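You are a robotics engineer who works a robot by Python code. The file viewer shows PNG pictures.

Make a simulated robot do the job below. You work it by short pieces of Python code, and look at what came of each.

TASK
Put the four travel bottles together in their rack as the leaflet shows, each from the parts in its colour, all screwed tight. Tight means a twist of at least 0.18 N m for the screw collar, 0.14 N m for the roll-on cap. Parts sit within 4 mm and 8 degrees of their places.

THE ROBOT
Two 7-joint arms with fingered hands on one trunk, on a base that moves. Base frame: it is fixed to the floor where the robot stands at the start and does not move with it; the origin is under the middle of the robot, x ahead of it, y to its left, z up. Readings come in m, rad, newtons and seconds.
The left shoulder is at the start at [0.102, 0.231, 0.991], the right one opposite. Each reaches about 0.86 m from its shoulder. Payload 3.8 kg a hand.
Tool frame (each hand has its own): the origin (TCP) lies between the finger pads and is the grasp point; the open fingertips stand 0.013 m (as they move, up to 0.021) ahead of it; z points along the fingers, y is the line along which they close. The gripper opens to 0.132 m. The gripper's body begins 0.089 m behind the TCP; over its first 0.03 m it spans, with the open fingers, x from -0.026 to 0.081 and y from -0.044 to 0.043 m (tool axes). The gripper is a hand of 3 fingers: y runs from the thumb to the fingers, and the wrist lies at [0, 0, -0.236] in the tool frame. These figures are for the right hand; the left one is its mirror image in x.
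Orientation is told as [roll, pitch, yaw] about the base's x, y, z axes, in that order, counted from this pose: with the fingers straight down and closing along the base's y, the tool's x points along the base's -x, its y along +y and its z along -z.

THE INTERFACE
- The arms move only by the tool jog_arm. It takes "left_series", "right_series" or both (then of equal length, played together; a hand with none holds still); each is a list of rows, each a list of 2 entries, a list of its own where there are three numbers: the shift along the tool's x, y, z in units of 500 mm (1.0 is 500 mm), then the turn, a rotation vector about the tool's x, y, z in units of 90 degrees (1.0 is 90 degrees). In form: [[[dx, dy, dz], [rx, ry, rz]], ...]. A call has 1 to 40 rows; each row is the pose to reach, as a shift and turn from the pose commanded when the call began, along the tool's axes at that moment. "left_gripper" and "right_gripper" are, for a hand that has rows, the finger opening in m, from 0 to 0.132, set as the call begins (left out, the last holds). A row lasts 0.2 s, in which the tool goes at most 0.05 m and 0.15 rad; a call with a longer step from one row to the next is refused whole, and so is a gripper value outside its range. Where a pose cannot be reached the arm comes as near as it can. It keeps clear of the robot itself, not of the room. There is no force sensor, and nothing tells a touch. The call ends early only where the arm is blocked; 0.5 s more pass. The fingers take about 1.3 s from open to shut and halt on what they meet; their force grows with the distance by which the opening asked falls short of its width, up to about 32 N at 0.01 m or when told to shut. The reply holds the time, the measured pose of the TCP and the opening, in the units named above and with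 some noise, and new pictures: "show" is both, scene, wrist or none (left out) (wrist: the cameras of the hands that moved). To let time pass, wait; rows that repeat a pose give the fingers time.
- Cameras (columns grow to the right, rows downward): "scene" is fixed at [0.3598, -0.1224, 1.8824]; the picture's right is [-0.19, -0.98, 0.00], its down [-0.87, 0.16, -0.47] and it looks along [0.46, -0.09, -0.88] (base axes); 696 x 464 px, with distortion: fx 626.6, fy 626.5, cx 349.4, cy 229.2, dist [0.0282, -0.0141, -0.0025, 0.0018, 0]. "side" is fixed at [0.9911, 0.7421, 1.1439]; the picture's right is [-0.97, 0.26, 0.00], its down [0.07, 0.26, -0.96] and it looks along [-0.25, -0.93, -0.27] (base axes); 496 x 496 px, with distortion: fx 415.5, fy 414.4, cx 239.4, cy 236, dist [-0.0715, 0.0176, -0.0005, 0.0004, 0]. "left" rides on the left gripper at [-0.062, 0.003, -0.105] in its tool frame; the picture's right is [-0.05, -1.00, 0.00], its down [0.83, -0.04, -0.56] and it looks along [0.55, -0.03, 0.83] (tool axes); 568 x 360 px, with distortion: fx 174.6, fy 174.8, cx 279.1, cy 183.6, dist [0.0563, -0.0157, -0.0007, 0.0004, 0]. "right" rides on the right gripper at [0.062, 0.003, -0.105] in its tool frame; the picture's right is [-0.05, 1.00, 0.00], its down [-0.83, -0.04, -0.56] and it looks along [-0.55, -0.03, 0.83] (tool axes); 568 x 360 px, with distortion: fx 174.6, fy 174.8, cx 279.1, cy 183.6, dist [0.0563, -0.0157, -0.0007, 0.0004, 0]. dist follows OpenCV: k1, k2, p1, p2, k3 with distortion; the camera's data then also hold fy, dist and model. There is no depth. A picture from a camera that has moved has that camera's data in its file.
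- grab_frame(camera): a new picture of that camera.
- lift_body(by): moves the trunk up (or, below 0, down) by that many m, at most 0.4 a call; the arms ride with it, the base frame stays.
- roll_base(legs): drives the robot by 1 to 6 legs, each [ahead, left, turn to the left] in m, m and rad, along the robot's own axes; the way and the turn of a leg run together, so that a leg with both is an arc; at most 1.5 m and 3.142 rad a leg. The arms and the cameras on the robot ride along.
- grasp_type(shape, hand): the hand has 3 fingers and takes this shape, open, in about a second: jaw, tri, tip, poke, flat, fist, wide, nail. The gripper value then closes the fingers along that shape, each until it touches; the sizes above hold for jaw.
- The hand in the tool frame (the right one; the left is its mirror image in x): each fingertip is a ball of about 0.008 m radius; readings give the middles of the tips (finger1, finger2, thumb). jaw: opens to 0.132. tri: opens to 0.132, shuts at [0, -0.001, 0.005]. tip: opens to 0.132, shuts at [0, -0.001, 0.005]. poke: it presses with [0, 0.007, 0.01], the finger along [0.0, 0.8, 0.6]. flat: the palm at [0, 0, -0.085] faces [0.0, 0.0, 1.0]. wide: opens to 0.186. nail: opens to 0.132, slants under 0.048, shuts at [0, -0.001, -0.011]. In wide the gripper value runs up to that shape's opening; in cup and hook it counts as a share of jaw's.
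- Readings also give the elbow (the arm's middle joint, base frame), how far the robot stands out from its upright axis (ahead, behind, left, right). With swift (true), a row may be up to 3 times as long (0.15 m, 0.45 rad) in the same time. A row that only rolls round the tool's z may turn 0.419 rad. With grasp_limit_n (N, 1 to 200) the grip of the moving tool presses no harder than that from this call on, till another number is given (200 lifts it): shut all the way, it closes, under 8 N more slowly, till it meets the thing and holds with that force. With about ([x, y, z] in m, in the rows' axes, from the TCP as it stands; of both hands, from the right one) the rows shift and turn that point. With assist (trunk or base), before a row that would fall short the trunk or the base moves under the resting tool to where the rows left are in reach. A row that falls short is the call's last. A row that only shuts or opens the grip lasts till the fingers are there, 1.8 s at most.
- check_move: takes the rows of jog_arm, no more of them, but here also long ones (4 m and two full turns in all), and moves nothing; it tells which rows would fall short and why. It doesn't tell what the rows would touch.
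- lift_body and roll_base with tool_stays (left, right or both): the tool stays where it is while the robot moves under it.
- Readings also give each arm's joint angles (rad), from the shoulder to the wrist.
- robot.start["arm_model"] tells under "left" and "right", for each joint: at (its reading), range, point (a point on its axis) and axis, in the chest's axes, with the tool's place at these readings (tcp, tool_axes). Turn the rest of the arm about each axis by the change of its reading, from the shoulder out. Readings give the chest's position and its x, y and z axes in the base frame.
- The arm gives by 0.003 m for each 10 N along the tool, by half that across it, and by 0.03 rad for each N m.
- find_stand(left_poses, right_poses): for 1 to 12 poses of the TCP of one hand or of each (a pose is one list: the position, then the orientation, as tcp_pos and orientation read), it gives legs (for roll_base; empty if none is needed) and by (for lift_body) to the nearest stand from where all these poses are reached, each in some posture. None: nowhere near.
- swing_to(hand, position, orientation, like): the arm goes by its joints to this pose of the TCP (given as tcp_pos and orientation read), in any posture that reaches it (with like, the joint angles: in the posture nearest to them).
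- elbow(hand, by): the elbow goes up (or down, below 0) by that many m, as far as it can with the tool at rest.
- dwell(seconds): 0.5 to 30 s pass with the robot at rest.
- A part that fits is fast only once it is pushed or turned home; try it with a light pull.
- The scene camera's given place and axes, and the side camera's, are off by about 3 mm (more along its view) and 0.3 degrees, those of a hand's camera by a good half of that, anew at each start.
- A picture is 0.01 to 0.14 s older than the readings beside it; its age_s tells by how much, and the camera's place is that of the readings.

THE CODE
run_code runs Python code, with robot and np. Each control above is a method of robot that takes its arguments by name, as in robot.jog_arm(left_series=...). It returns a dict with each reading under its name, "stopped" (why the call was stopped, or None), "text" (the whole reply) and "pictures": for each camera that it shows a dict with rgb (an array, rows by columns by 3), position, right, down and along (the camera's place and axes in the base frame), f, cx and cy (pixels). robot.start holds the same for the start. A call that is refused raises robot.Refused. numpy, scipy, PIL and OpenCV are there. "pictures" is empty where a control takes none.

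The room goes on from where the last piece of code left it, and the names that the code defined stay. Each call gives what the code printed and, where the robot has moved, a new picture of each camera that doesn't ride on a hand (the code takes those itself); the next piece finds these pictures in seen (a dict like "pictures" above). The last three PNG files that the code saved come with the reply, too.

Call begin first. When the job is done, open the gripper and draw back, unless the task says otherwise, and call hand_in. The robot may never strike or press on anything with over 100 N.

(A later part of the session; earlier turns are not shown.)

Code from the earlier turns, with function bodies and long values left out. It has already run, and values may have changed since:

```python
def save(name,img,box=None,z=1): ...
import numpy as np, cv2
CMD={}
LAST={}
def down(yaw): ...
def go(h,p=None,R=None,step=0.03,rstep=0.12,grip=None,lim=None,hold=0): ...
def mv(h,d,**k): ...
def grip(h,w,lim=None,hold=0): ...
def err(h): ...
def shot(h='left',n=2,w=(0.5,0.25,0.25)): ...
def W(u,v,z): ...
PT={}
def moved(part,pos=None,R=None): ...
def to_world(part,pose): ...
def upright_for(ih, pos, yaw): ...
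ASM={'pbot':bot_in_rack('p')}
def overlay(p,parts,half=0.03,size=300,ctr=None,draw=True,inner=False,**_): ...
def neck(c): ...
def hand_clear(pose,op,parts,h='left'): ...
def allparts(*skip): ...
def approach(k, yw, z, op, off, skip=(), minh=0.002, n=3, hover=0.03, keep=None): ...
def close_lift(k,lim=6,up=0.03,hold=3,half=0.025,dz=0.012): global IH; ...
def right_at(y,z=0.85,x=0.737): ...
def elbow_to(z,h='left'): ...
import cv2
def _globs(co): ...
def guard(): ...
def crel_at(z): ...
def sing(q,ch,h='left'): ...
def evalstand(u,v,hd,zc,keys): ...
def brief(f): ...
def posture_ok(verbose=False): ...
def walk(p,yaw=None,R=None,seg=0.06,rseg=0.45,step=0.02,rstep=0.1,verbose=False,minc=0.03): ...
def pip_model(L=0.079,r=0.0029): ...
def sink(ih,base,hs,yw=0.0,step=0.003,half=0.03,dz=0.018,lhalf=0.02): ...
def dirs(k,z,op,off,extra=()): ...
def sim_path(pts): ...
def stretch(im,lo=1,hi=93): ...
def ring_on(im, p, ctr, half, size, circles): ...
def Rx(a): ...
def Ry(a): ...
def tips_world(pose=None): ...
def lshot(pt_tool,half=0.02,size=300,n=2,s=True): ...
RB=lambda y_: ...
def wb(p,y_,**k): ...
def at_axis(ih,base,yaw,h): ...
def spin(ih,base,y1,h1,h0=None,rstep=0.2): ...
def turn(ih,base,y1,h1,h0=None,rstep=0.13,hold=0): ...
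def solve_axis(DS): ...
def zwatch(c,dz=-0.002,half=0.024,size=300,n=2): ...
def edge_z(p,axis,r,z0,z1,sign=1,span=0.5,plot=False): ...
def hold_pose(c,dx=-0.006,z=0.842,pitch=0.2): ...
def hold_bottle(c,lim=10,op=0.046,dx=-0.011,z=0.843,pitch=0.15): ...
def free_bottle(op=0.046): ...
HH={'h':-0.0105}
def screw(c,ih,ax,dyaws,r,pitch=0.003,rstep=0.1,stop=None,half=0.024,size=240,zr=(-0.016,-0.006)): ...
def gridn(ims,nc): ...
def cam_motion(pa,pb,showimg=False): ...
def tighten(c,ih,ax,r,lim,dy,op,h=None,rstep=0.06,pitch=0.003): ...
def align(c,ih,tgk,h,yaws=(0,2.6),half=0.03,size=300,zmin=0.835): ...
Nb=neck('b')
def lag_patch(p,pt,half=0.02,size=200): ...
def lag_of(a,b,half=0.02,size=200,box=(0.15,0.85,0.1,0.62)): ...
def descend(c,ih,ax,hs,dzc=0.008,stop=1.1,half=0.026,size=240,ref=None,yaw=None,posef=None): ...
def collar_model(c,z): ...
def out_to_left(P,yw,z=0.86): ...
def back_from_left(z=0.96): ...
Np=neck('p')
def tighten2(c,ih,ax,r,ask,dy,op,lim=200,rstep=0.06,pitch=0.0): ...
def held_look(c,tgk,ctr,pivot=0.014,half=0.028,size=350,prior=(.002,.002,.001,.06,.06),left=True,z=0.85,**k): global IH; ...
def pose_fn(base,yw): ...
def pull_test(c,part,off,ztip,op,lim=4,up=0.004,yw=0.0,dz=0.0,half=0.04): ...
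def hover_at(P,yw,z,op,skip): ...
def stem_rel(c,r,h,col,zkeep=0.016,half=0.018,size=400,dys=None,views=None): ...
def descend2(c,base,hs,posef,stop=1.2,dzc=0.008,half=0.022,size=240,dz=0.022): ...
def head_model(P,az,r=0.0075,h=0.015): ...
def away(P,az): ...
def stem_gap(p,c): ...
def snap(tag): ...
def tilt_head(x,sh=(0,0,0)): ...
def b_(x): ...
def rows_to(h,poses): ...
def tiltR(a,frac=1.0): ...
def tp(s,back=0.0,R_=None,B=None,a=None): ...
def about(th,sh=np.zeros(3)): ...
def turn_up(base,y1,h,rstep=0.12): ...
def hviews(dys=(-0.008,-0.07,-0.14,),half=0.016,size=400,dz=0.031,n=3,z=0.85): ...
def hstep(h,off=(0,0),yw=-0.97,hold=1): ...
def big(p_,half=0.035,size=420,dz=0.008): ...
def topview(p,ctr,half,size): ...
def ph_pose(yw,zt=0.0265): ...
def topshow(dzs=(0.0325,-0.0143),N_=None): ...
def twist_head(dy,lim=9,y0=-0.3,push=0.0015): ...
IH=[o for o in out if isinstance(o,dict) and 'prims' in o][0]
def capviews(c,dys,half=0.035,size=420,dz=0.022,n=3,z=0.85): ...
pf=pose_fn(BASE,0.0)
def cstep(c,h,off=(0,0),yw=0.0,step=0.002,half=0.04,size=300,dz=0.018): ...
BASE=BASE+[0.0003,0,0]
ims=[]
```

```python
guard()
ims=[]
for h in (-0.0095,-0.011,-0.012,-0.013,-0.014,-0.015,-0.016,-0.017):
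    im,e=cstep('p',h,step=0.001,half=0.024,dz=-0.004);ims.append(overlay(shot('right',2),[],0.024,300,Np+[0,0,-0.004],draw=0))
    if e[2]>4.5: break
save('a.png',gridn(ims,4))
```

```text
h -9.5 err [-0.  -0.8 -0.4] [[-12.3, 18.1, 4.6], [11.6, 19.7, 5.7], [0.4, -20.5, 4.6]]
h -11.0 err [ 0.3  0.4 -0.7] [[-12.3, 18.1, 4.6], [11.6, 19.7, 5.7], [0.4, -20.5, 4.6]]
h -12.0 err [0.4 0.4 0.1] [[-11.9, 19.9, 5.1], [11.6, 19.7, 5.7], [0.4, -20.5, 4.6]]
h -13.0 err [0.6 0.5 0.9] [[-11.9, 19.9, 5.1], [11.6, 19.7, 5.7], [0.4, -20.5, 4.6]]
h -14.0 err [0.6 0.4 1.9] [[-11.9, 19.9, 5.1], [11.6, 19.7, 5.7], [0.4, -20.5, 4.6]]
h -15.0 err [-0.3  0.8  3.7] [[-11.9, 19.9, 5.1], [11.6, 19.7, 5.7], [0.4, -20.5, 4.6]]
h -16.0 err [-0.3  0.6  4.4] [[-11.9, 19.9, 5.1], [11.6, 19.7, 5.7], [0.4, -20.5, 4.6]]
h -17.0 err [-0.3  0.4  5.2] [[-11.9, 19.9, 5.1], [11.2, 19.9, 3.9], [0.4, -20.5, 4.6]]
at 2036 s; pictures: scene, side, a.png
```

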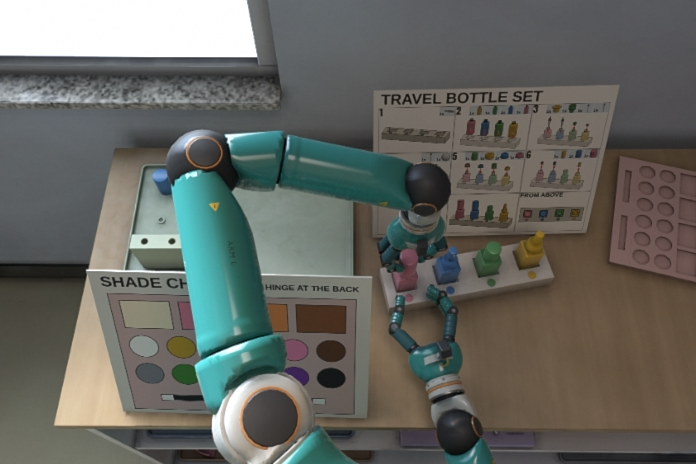

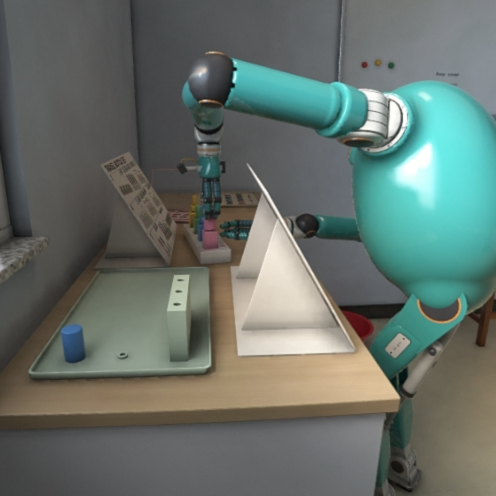

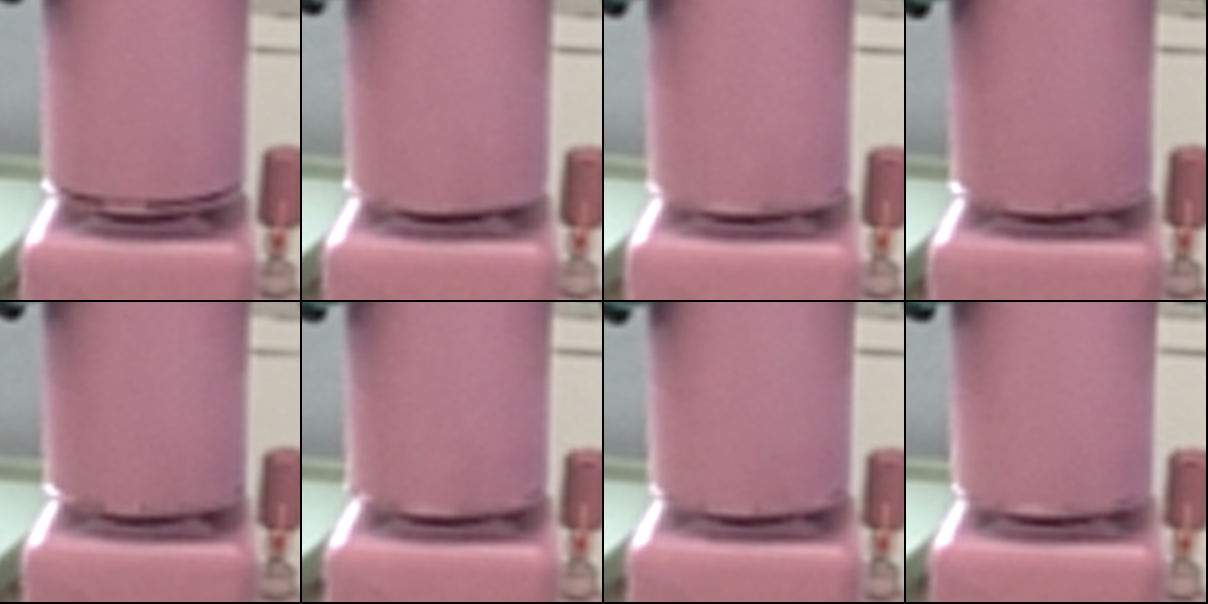

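```python
guard()
def big2(c,half=0.035,size=420,dz=-0.008):
    im=np.ascontiguousarray(overlay(shot('right',2),[],half,size,neck(c)+[0,0,dz],draw=0))
    for y in range(0,size,30): cv2.line(im,(0,y),(12,y),(255,0,0),1)
    return im
ims=[]
for h in (-0.0125,-0.007,-0.0125):
    im,e=cstep('p',h,step=0.0015);ims.append(big2('p'))
save('a.png',np.hstack(ims))
```

```text
h -12.5 err [-0.2  0.7  1.5] [[-11.9, 19.9, 5.1], [12.1, 20.1, 5.1], [0.4, -20.5, 4.6]]
h -7.0 err [-0.5  1.5  0. ] [[-11.9, 19.9, 5.1], [12.1, 20.1, 5.1], [0.4, -20.5, 4.6]]
h -12.5 err [-0.   0.8  2. ] [[-11.9, 19.9, 5.1], [12.1, 20.1, 5.1], [0.4, -20.5, 4.6]]
at 2039 s; pictures: scene, side, a.png
```

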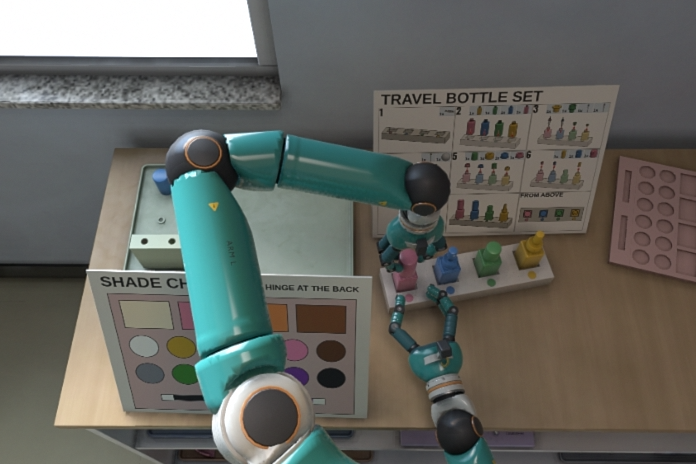

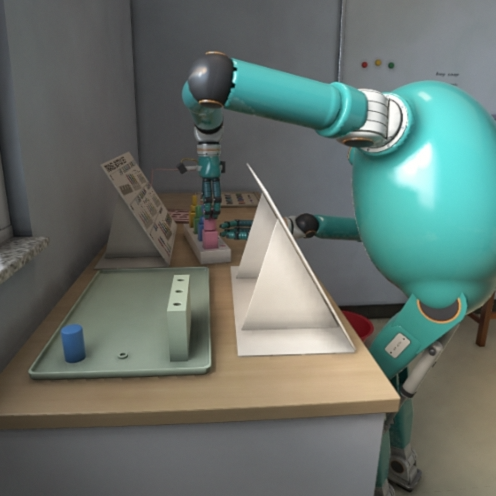

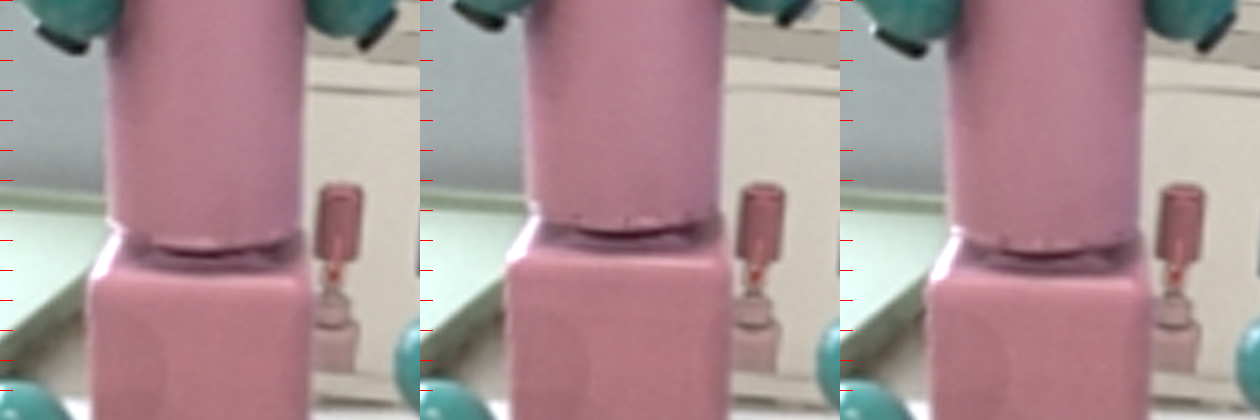

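```python
guard()
cstep('p',-0.014,step=0.001)
grip('left',0.048,lim=200,hold=2)
mv('left',[0,0,0.05],step=0.01)
ASM['pcap']=moved(PT['pcap'],Np+[0,0.001,-0.0086]);del PT['pcap']
go('left',CMD['left'][0],down(0.0));LAST['yaw']=0.0
print(CMD['left'][0])
print(dirs('bcap',0.827,0.046,(0.0004,0.0013)))
P=PT['bcap']['pos']
for yw in (0.0,0.8,-0.8,1.5):
    print(yw);sim_path([(W(0.87,-0.10,0.965),0.3*np.sign(yw)),(W(0.90,-0.02,0.95),yw*0.6),(W(0.97,0.08,0.92),yw),(np.r_[P[:2],0.905],yw),(np.r_[P[:2],0.827],yw)])
```

```text
h -14.0 err [-0.   0.7  3.1] [[-11.9, 19.9, 5.1], [12.1, 20.1, 5.1], [0.4, -20.5, 4.6]]
[ 0.7868 -0.306   0.9567]
[(-180, 22.0, 'rimL'), (-165, 23.2, 'rimL'), (-150, 24.8, 'rimB'), (-135, 22.7, 'rimB'), (-120, 22.0, 'rimB'), (-105, 22.6, 'rimB'), (-90, 22.2, 'rimB'), (-75, 22.0, 'rimB'), (-60, 23.1, 'rimB'), (-45, 21.4, 'rimL'), (-30, 20.8, 'rimL'), (-15, 19.0, 'sill'), (0, 19.6, 'sill'), (15, 20.8, 'rimL'), (30, 21.7, 'rimL'), (45, 24.1, 'rimL'), (60, 23.5, 'rimB'), (75, 22.7, 'rimB'), (90, 22.9, 'rimB'), (105, 24.4, 'rimB'), (120, 27.6, 'rimB'), (135, 24.3, 'rimL'), (150, 22.4, 'rimL'), (165, 21.8, 'rimL'), (180, 22.0, 'rimL')]
0.0
[ 0.87  -0.1    0.965] [ 1.78  1.74 -1.44  1.99 -1.34  1.44  0.03] 0.0 1.233 (0.085, 'hand')
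[ 0.9  -0.02  0.95] [ 1.71  1.93 -1.5   1.97 -1.33  1.37 -0.21] 0.0 1.239 (0.11, 'hand')
[0.97 0.08 0.92] [ 1.62  2.01 -1.62  1.69 -1.27  1.26 -0.62] 0.0 1.239 (0.129, 'upper')
[1.05  0.326 0.905] [ 1.37  1.86 -1.94  0.72 -0.66  1.27 -1.63] 0.0 1.207 (0.099, 'upper')
[1.05  0.326 0.827] [ 1.14  1.71 -1.99  0.66 -0.39  1.13 -1.72] 0.0 1.167 (0.065, 'upper')
0.8
[ 0.87  -0.1    0.965] [ 1.79  1.74 -1.45  1.99 -1.34  1.44  0.33] 0.0 1.234 (0.081, 'fing')
[ 0.9  -0.02  0.95] [ 1.72  1.93 -1.51  1.97 -1.33  1.37  0.27] 0.0 1.239 (0.107, 'fing')
[0.97 0.08 0.92] [ 1.63  2.01 -1.62  1.69 -1.27  1.26  0.18] 0.0 1.239 (0.129, 'upper')
[1.05  0.326 0.905] [ 1.37  1.86 -1.95  0.72 -0.66  1.27 -0.83] 0.0 1.207 (0.099, 'upper')
[1.05  0.326 0.827] [ 1.14  1.71 -2.    0.66 -0.39  1.13 -0.92] 0.0 1.167 (0.065, 'upper')
-0.8
[ 0.87  -0.1    0.965] [ 1.78  1.74 -1.43  1.99 -1.34  1.44 -0.27] 0.0 1.233 (0.085, 'hand')
[ 0.9  -0.02  0.95] [ 1.7   1.93 -1.49  1.97 -1.33  1.37 -0.69] 0.0 1.239 (0.11, 'hand')
[0.97 0.08 0.92] [ 1.61  2.01 -1.61  1.69 -1.27  1.26 -1.42] 0.0 1.239 (0.129, 'upper')
[1.05  0.326 0.905] [ 1.36  1.86 -1.94  0.72 -0.66  1.27 -2.43] 0.0 1.207 (0.099, 'upper')
[1.05  0.326 0.827] [ 1.14  1.72 -1.99  0.66 -0.4   1.13 -2.52] 0.0 1.167 (0.065, 'upper')
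1.5
[ 0.87  -0.1    0.965] [ 1.79  1.74 -1.45  1.99 -1.34  1.44  0.33] 0.0 1.234 (0.081, 'fing')
[ 0.9  -0.02  0.95] [ 1.73  1.93 -1.51  1.97 -1.33  1.37  0.69] 0.0 1.239 (0.096, 'fing')
[0.97 0.08 0.92] [ 1.63  2.01 -1.63  1.69 -1.27  1.26  0.88] 0.0 1.239 (0.129, 'upper')
[1.05  0.326 0.905] [ 1.37  1.86 -1.95  0.72 -0.66  1.27 -0.13] 0.0 1.207 (0.099, 'upper')
[1.05  0.326 0.827] [ 1.14  1.71 -2.    0.66 -0.39  1.13 -0.22] 0.0 1.167 (0.065, 'upper')
at 2043 s; pictures: scene, side
```

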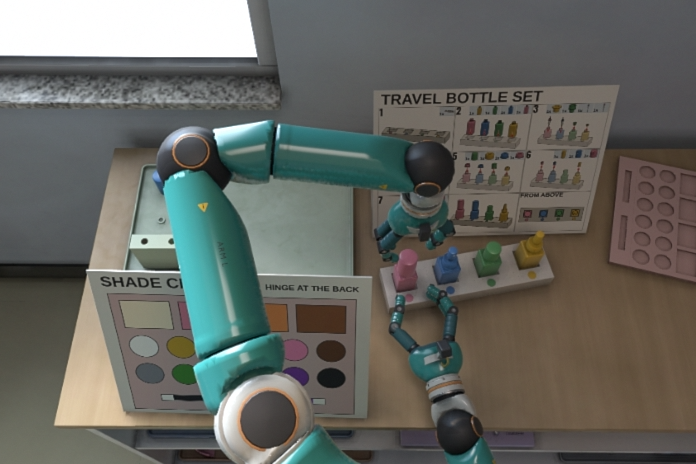

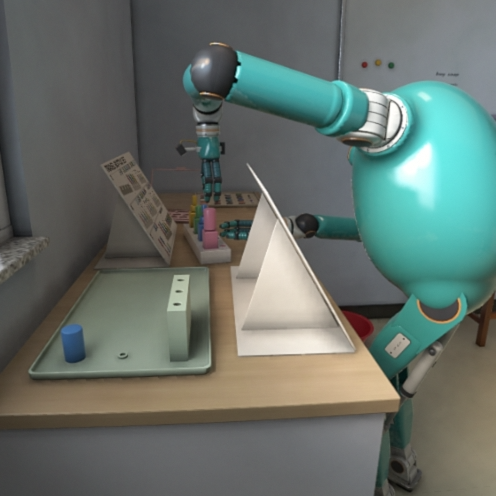

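```python
guard()
P=PT['bcap']['pos']
walk(W(0.86,-0.12,0.965),0.1)
out_to_left(P,1.5,z=0.885)
l=shot('left',3)
save('a.png',np.hstack([overlay(l,[PT['bcap']],0.045,450,P+[0,0,0.03]),stretch(overlay(l,[],0.045,450,P+[0,0,0.03],draw=0),1,99)]))
save('b.png',stretch(l['rgb'],1,99),z=2)
```

```text
q [ 1.79  1.68 -1.42  1.99 -1.34  1.46  0.19] elb z 1.232 (0.079, 'fing')
  q [ 1.77  1.74 -1.42  1.99 -1.34  1.45  0.33] elb z 1.232 (0.08, 'fing')
  q [ 1.67  1.93 -1.45  1.96 -1.32  1.37  0.69] elb z 1.238 (0.096, 'fing')
  q [ 1.52  2.   -1.52  1.68 -1.25  1.26  0.87] elb z 1.24 (0.129, 'upper')
  q [ 1.23  1.85 -1.79  0.7  -0.67  1.29 -0.13] elb z 1.204 (0.095, 'upper')
  q [ 1.18  1.82 -1.81  0.7  -0.62  1.25 -0.14] elb z 1.194 (0.089, 'upper')
at 2056 s; pictures: scene, side, a.png, b.png
```

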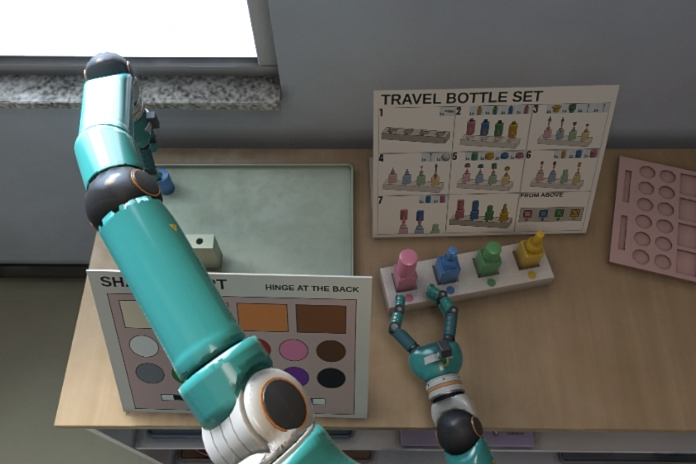

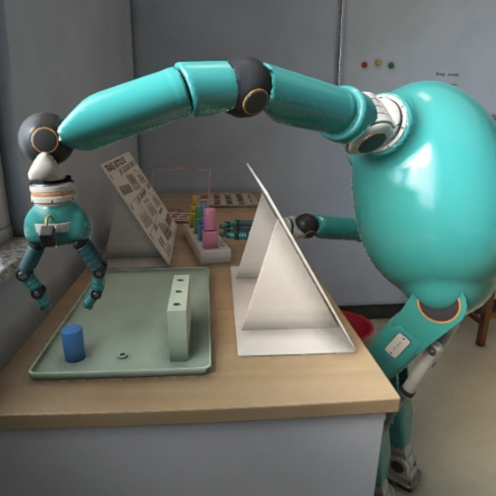

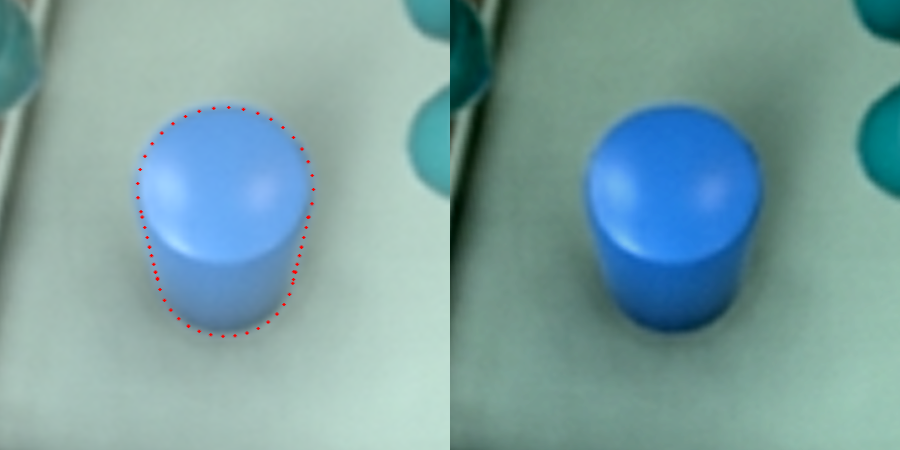

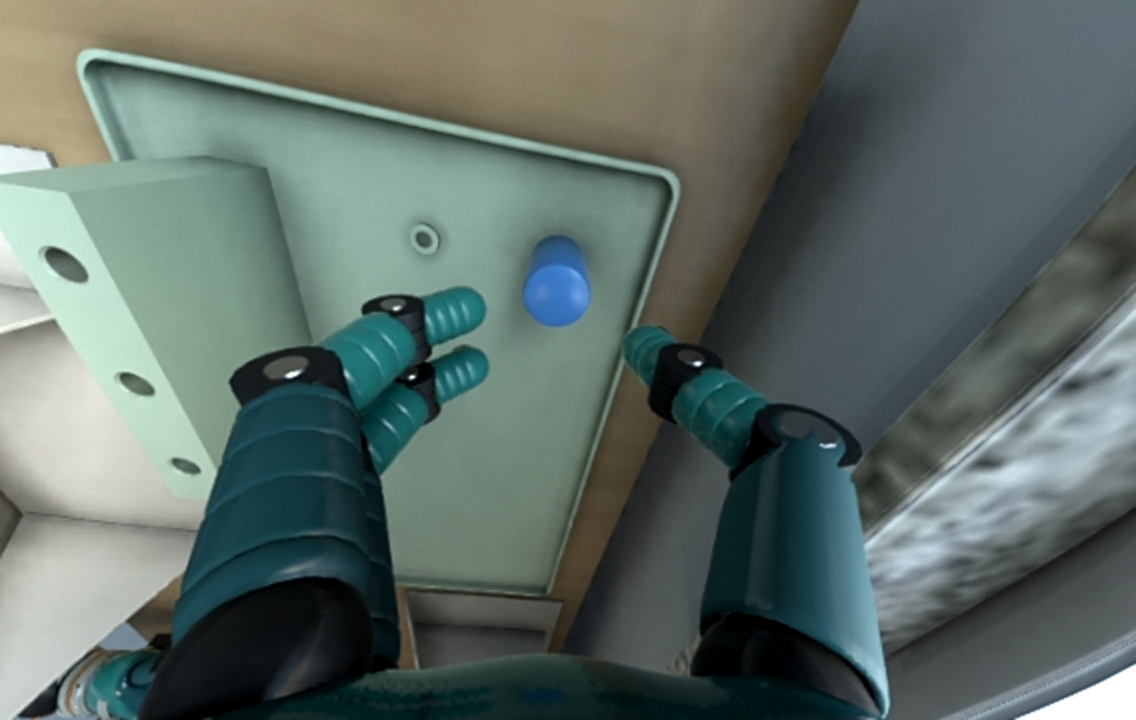

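```python
guard()
walk(np.r_[P[:2],0.858],1.5)
out=approach('bcap',1.5,0.8267,0.046,(0.0004,0.0013))
print(posture_ok(True))
IH=[o for o in out if isinstance(o,dict) and 'prims' in o][0];print(IH['pos'],IH['R'][:,2],IH['prims'])
assert abs(IH['pos'][2]-0.0427)<0.002 and np.linalg.norm(IH['pos'][:2]-[0.0004,0.0013])<0.001
ims=close_lift('bcap',lim=12,up=0.04,half=0.04,dz=0.03)
print(posture_ok(True))
save('a.png',np.hstack(ims))
```

```text
q [ 1.11  1.78 -1.82  0.68 -0.54  1.2  -0.17] elb z 1.183 (0.078, 'upper')
clear (0.0362, 'sill')
hover [ 0.51 -0.64] ([56], 0.08)
clear (0.0224, 'rimB')
in tool [ 1.85  1.31 43.01] ([56], 0.18) err [0.4 1.2 0.2]
  q [ 1.03  1.7  -1.82  0.63 -0.46  1.16 -0.2 ] elb z 1.161 (0.059, 'upper')
(True, (0.059, 'upper'))
[0.0004 0.0013 0.043 ] [-0.0005  0.0025 -1.    ] [('cyl', np.float64(0.015733971150818562), 0, np.float64(0.05076165224546206))]
open 0.0257 [[-0.0118, 0.0202, 0.0048], [0.0117, 0.0194, 0.0054], [0.0002, -0.0207, 0.0035]] 2062.8
open 0.0257 [[-0.0118, 0.0202, 0.0048], [0.0117, 0.0194, 0.0054], [0.0002, -0.0207, 0.0035]]
shift [  0.26   0.19   0.33  11.37 -11.07  -0.  ] ([43], 0.19)
IH [-0.18  0.74 42.67] [11.64 12.71]
  q [ 1.12  1.79 -1.79  0.68 -0.57  1.22 -0.16] elb z 1.184 (0.08, 'upper')
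(True, (0.08, 'upper'))
at 2065 s; pictures: scene, side, a.png
```

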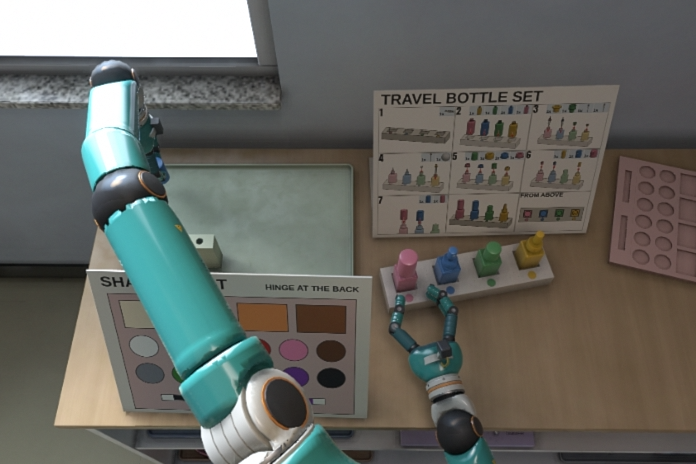

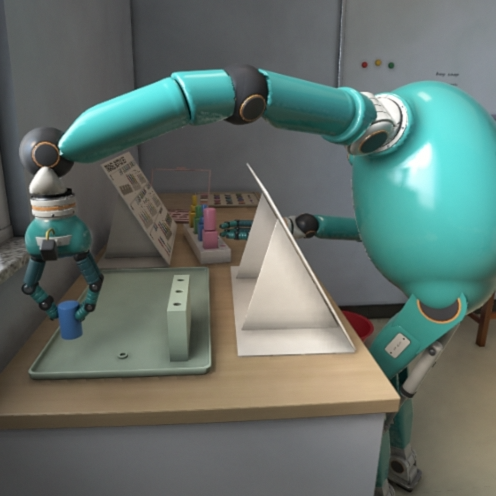

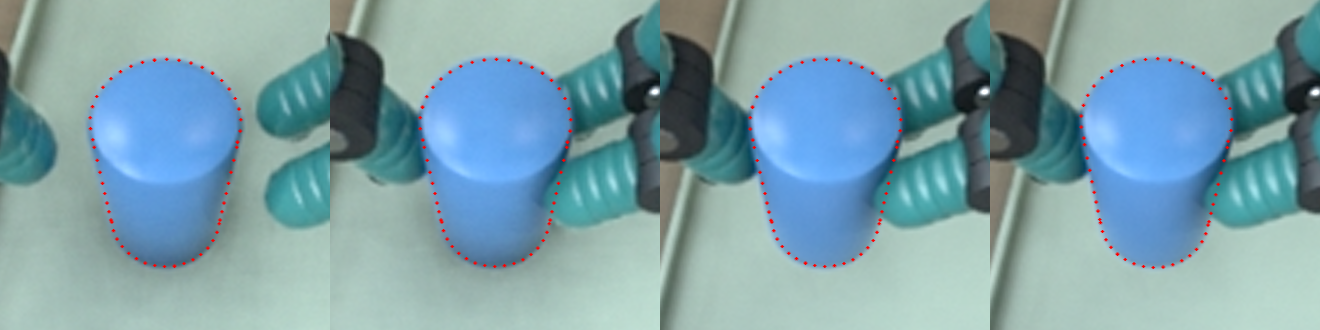

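```python
guard()
BASE=Nb+[0.0,-0.0005,0]
for yw in (0.0,0.5,-0.5,1.0,-1.0):
    print(yw,[hand_clear(upright_for(IH,BASE+[0,0,-0.014],yw),op,allparts('bcap','bhead','bcol','bpump','bbot')) for op in(0.026,0.046)])
back_from_left(0.98)
walk(np.r_[Np[:2]+[0.005,0],0.982],0.0)
ps=upright_for(IH,BASE+[0,0,0.058],0.0);walk(ps[0],R=ps[1]);LAST['yaw']=0.0
pf=pose_fn(BASE,0.0)
go('left',*pf(0.042),step=0.005,hold=1)
V3=capviews('b',(0.068,0.0,-0.085),dz=0.024)
```

```text
0.0 [(0.0143, 'pcap'), (0.0061, 'pcap')]
0.5 [(0.0122, 'pcap'), (0.0061, 'pcap')]
-0.5 [(0.0131, 'pcap'), (0.0072, 'pcap')]
1.0 [(0.0266, 'pcap'), (0.0266, 'pcap')]
-1.0 [(0.0279, 'pcap'), (0.0279, 'pcap')]
  q [ 1.19  1.84 -1.75  0.69 -0.68  1.3  -0.13] elb z 1.2 (0.094, 'upper')
  q [ 1.32  2.   -1.34  1.68 -1.23  1.25  0.27] elb z 1.242 (0.13, 'upper')
  q [ 1.42  1.94 -1.14  1.95 -1.29  1.43  0.24] elb z 1.241 (0.103, 'fing')
  q [ 1.53  1.66 -1.08  1.97 -1.35  1.56  0.1 ] elb z 1.215 (0.081, 'fing')
  q [ 1.57  1.56 -1.07  2.   -1.37  1.59  0.23] elb z 1.205 (0.058, 'fing')
  q [ 1.69  1.32 -1.13  1.77 -1.42  1.65  0.25] elb z 1.19 (0.078, 'upper')
[np.float64(-21.1), np.float64(2.6), np.float64(30.4)] [ 0.1  0.4 -0. ]
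at 2083 s; pictures: scene, side, a.png
```

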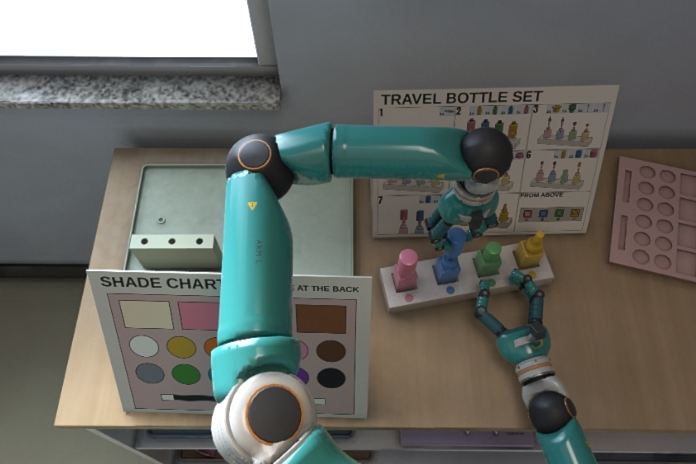

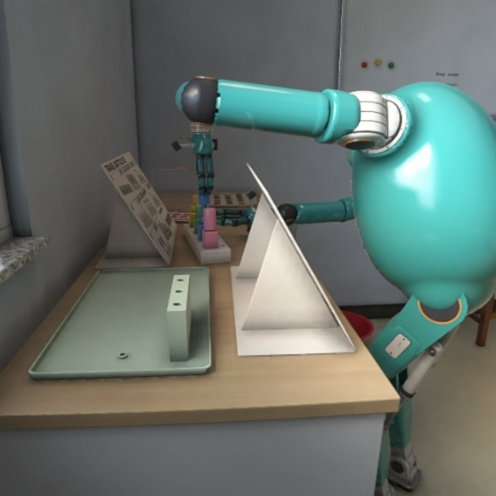

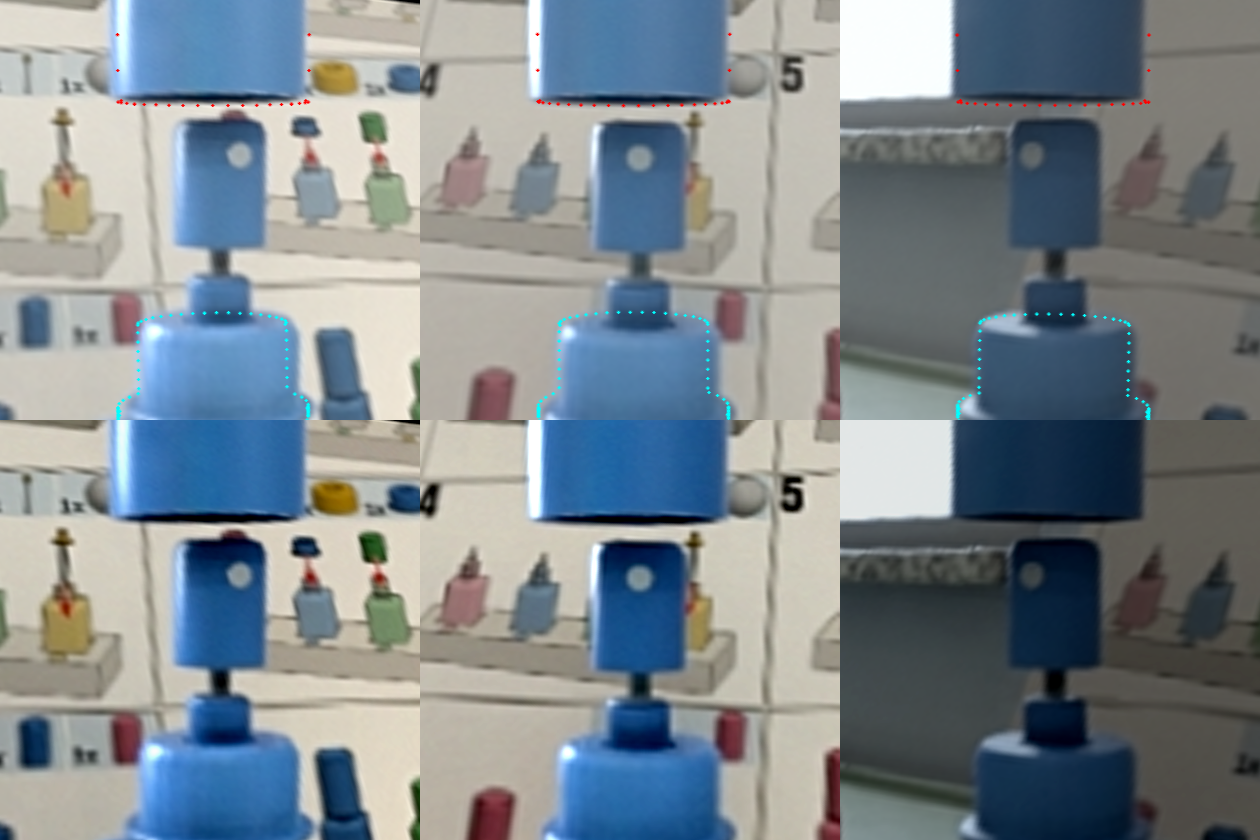

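```python
guard()
go('left',*pf(0.055),step=0.006)
elbow_to(1.235);print(posture_ok(True))
BASE=Nb+[-0.0003,-0.0021,0];pf=pose_fn(BASE,0.0)
right_at(Nb[1])
go('left',*pf(0.042),step=0.004,hold=1)
ims=[]
for h in (0.034,0.02,0.0085):
    im,e=cstep('b',h);ims.append(im)
    if e[2]>2: break
save('b.png',np.hstack(ims))
V3=capviews('b',(0.068,0.0,-0.085),half=0.026,dz=0.008)
```

```text
left cmd [ 0.787  -0.3828  0.9752] ori [0.013 0.012 0.   ] err mm [-0.6  0.4 -1.1] mrad [ 3.  3. -0.] open 0.0236 q [1.916, 1.339, -1.504, 1.758, -1.312, 1.478, 0.208] elb [0.8248, -0.0879, 1.2345]
  q [ 1.92  1.34 -1.5   1.76 -1.31  1.48  0.21] elb z 1.234 (0.111, 'fing')
(True, (0.111, 'fing'))
h 34.0 err [ 1.6  1.1 -0.6] [[-11.4, 19.9, 5.5], [12.2, 20.0, 5.6], [0.0, -19.6, 4.0]]
h 20.0 err [0.6 1.7 1. ] [[-11.4, 19.9, 5.5], [11.4, 19.1, 6.0], [0.0, -19.6, 4.0]]
h 8.5 err [0.1 1.2 0.1] [[-11.4, 19.9, 5.5], [11.4, 19.1, 6.0], [0.0, -19.6, 4.0]]
[np.float64(-21.1), np.float64(2.4), np.float64(30.6)] [ 0.   0.7 -0.1]
at 2094 s; pictures: scene, side, b.png, a.png
```

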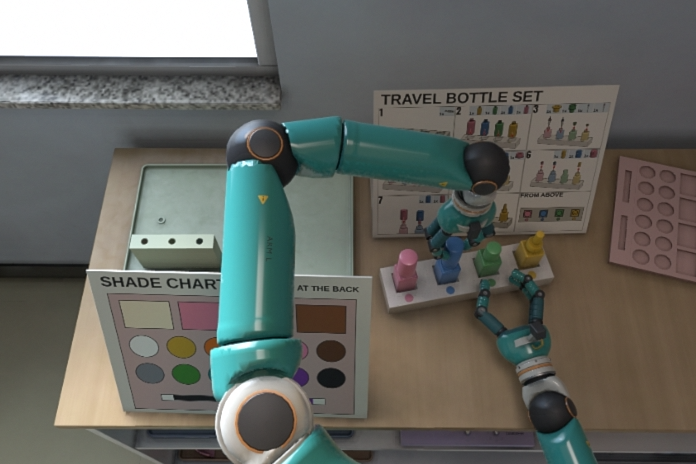

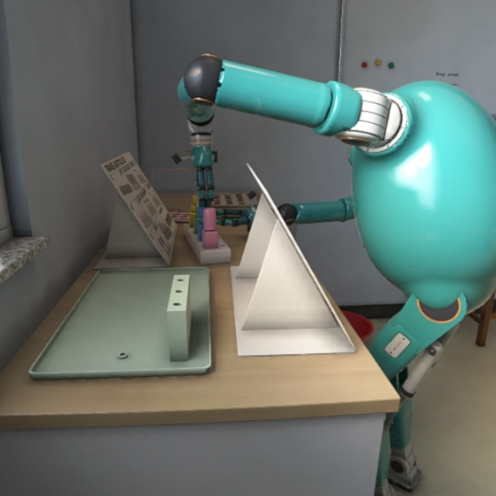

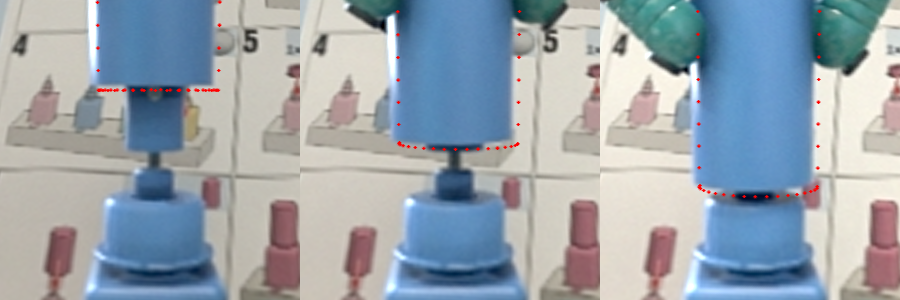

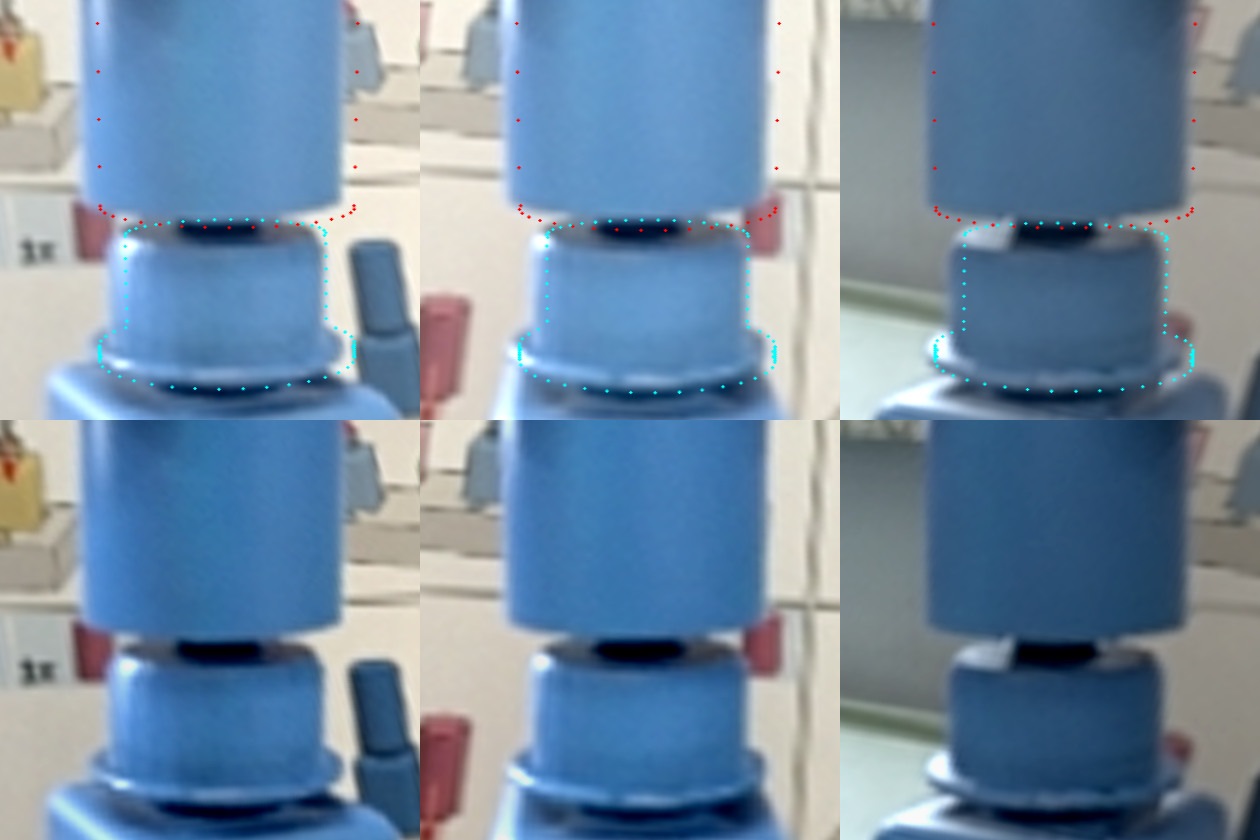

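```python
guard()
right_at(Nb[1])
BASE=BASE+[-0.0006,-0.0004,0]
ims=[]
for h in (0.007,0.004,0.001,-0.002,-0.005,-0.008,-0.010,-0.0115,-0.013,-0.014,-0.015,-0.016,-0.017):
    im,e=cstep('b',h,step=0.0012,half=0.03,dz=0.003,size=250);ims.append(im)
    if e[2]>(2.5 if h>-0.008 else 4.7): break
save('a.png',gridn(ims,5))
```

```text
h 7.0 err [0.8 0.5 1.2] [[-11.4, 19.9, 5.5], [11.8, 19.5, 5.0], [0.0, -19.6, 4.0]]
h 4.0 err [ 1.1  2.3 -0.5] [[-11.4, 19.9, 5.5], [11.8, 19.5, 5.0], [0.0, -19.6, 4.0]]
h 1.0 err [ 1.9  1.5 -0.2] [[-11.4, 19.9, 5.5], [11.8, 19.5, 5.0], [0.0, -19.6, 4.0]]
h -2.0 err [-0.1  1.2 -0.6] [[-11.4, 19.9, 5.5], [11.8, 19.5, 5.0], [0.0, -19.6, 4.0]]
h -5.0 err [0.5 1.3 0.3] [[-11.4, 19.9, 5.5], [11.8, 19.5, 5.0], [0.0, -19.6, 4.0]]
h -8.0 err [0.6 1.2 0.3] [[-11.4, 19.9, 5.5], [11.8, 19.5, 5.0], [0.0, -19.6, 4.0]]
h -10.0 err [1.1 0.8 1. ] [[-11.4, 19.9, 5.5], [11.8, 19.5, 5.0], [0.0, -19.6, 4.0]]
h -11.5 err [1.  0.6 2.1] [[-11.4, 19.9, 5.5], [11.8, 19.5, 5.0], [0.0, -19.6, 4.0]]
h -13.0 err [0.5 1.5 3.3] [[-11.4, 19.9, 5.5], [12.3, 19.8, 5.6], [0.0, -19.6, 4.0]]
h -14.0 err [0.5 1.4 4. ] [[-11.4, 19.9, 5.5], [12.3, 19.8, 5.6], [0.0, -19.6, 4.0]]
h -15.0 err [0.5 1.5 4.8] [[-12.6, 18.3, 5.5], [12.3, 19.8, 5.6], [0.0, -19.6, 4.0]]
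at 2104 s; pictures: scene, side, a.png
```

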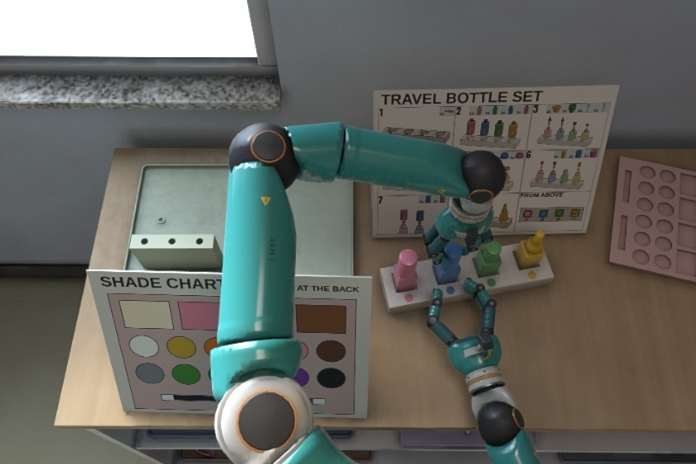

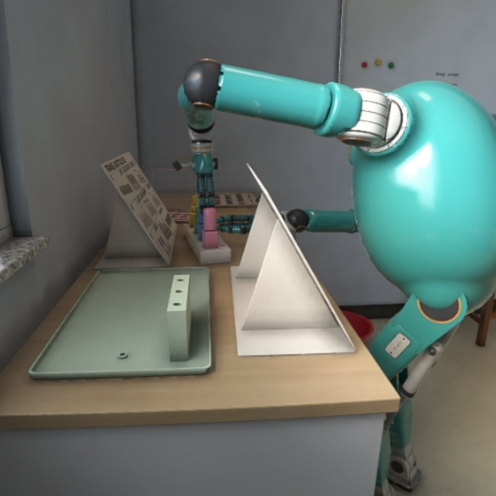

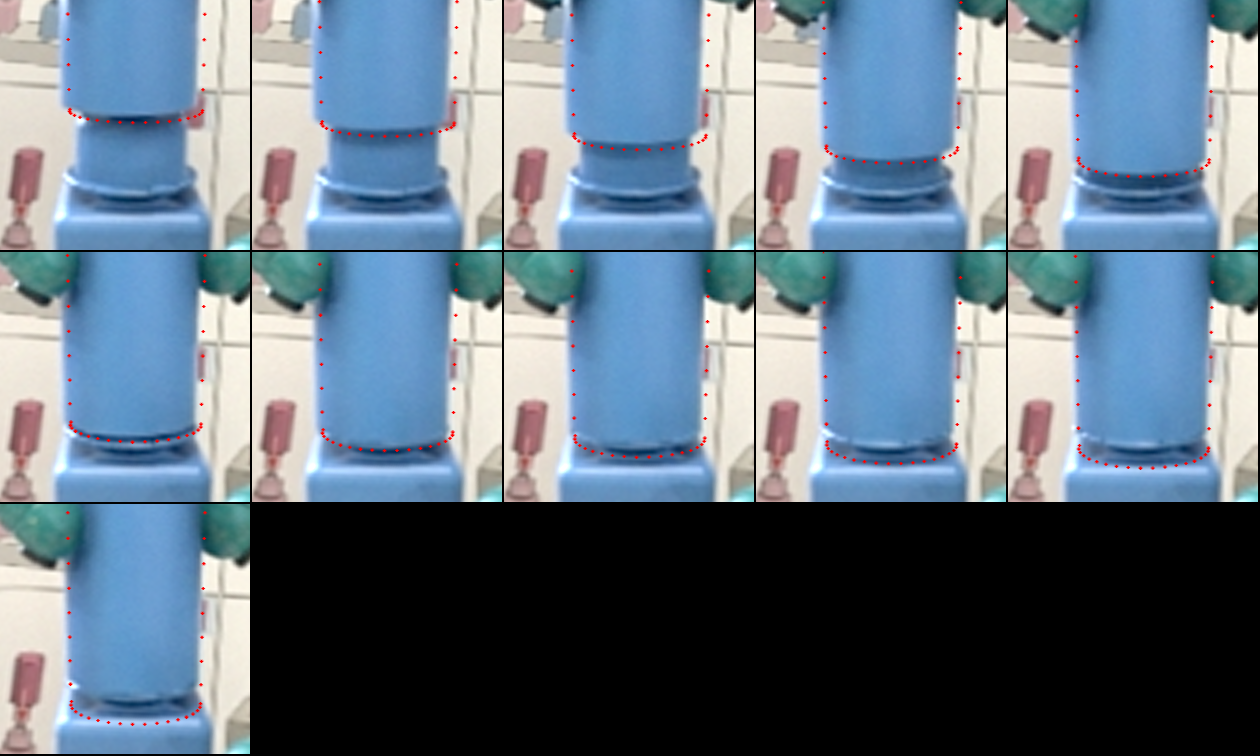

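```python
guard()
ims=[]
for h,yw in ((-0.011,0.0),(-0.0062,0.0),(-0.0062,-0.05),(-0.012,-0.05)):
    im,e=cstep('b',h,yw=yw,step=0.0015);ims.append(big2('b',size=330))
LAST['yaw']=-0.05
save('a.png',np.hstack(ims))
```

```text
h -11.0 err [0.5 1.2 1.5] [[-11.8, 20.0, 5.1], [12.8, 20.3, 4.9], [0.0, -19.6, 4.0]]
h -6.2 err [-0.2  0.2  0.5] [[-11.8, 20.0, 5.1], [12.8, 20.3, 4.9], [0.0, -19.6, 4.0]]
h -6.2 err [-0.   0.2  0.5] [[-11.8, 20.0, 5.1], [12.8, 20.3, 4.9], [0.0, -19.6, 4.0]]
h -12.0 err [0.9 1.8 2.5] [[-11.8, 20.0, 5.1], [12.8, 20.3, 4.9], [0.0, -19.6, 4.0]]
at 2107 s; pictures: scene, side, a.png
```

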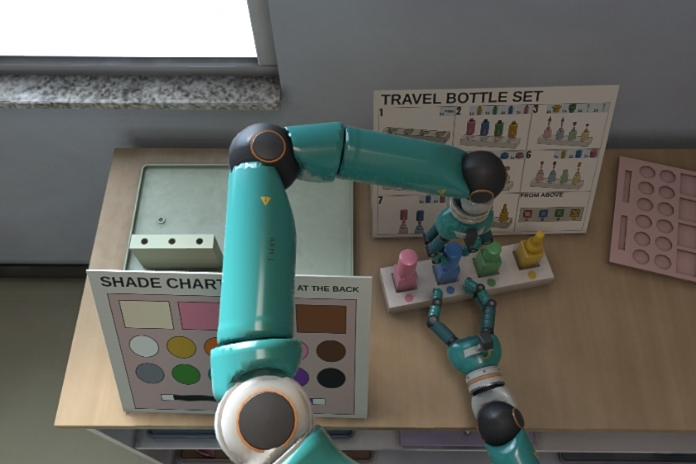

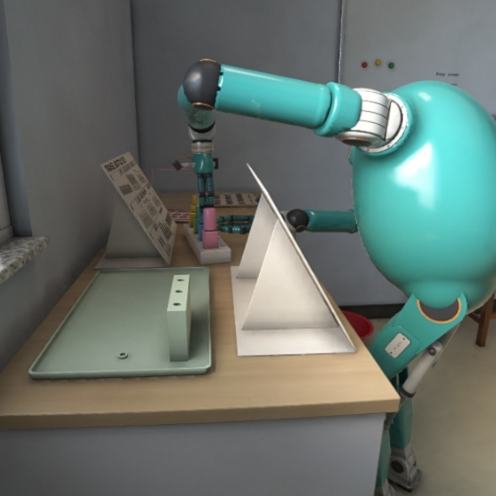

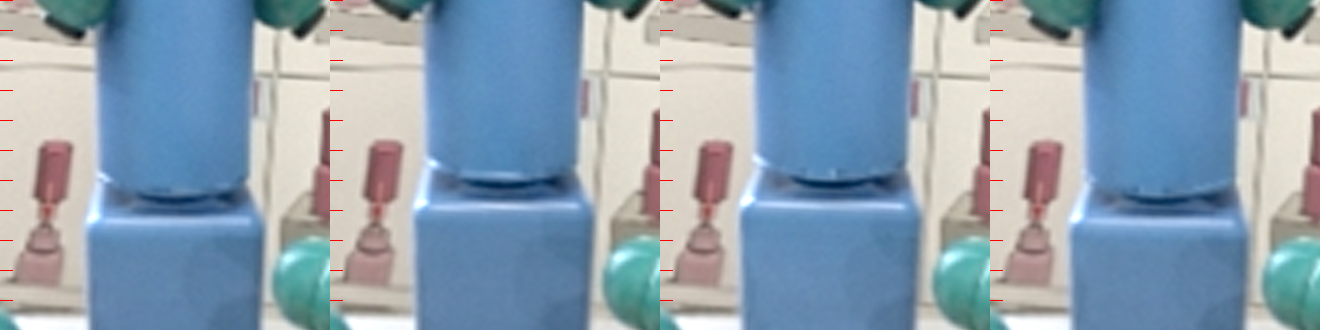

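```python
guard()
grip('left',0.038,lim=200,hold=2)
mv('left',[0,0,0.06],step=0.01)
ASM['bcap']=moved(PT['bcap'],Nb+[0,-0.001,-0.0086]);del PT['bcap']
go('left',CMD['left'][0],down(0.0));LAST['yaw']=0.0
grip('left',0.06,lim=200)
fr=[];tops=[]
walk(np.r_[Nb[:2]+[-0.022,0.0],0.975],1.2)
for c in 'pbgy':
    N_=neck(c)
    walk(N_+[-0.022,-0.057,0.095],1.2)
    l=shot('left',3);tops.append(stretch(topview(l,N_+[0,0,-0.0143],0.035,320),1,99))
walk(np.r_[Nb[:2]+[0.0,-0.03],1.0],0.6)
for c in 'pbgy':
    N_=neck(c);right_at(N_[1]+(-0.008 if c=='p' else 0.007));p=shot('right',3)
    fr.append(overlay(p,[],0.07,640,N_+[0,0,-0.015],draw=0)[:,160:480])
save('a.png',np.vstack([np.hstack(fr),np.hstack(tops)]))
right_at(-0.42);save('b.png',stretch(shot('right',3)['rgb'],0.5,99),z=2)
```

```text
q [ 2.04  1.36 -1.6   1.86 -1.29  1.43  1.49] elb z 1.246 (0.105, 'cam')
  q [ 2.03  1.42 -1.6   1.93 -1.3   1.42  1.5 ] elb z 1.246 (0.089, 'cam')
  q [ 2.04  1.18 -1.61  1.65 -1.28  1.44  1.45] elb z 1.242 (0.117, 'upper')
  q [ 2.02  0.93 -1.59  1.28 -1.27  1.48  1.34] elb z 1.229 (0.11, 'upper')
  q [ 2.02  0.59 -1.57  0.69 -1.26  1.56  1.11] elb z 1.203 (0.104, 'upper')
  q [ 1.99  1.27 -1.52  1.66 -1.29  1.52  0.8 ] elb z 1.248 (0.119, 'upper')
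at 2131 s; pictures: scene, side, a.png, b.png
```

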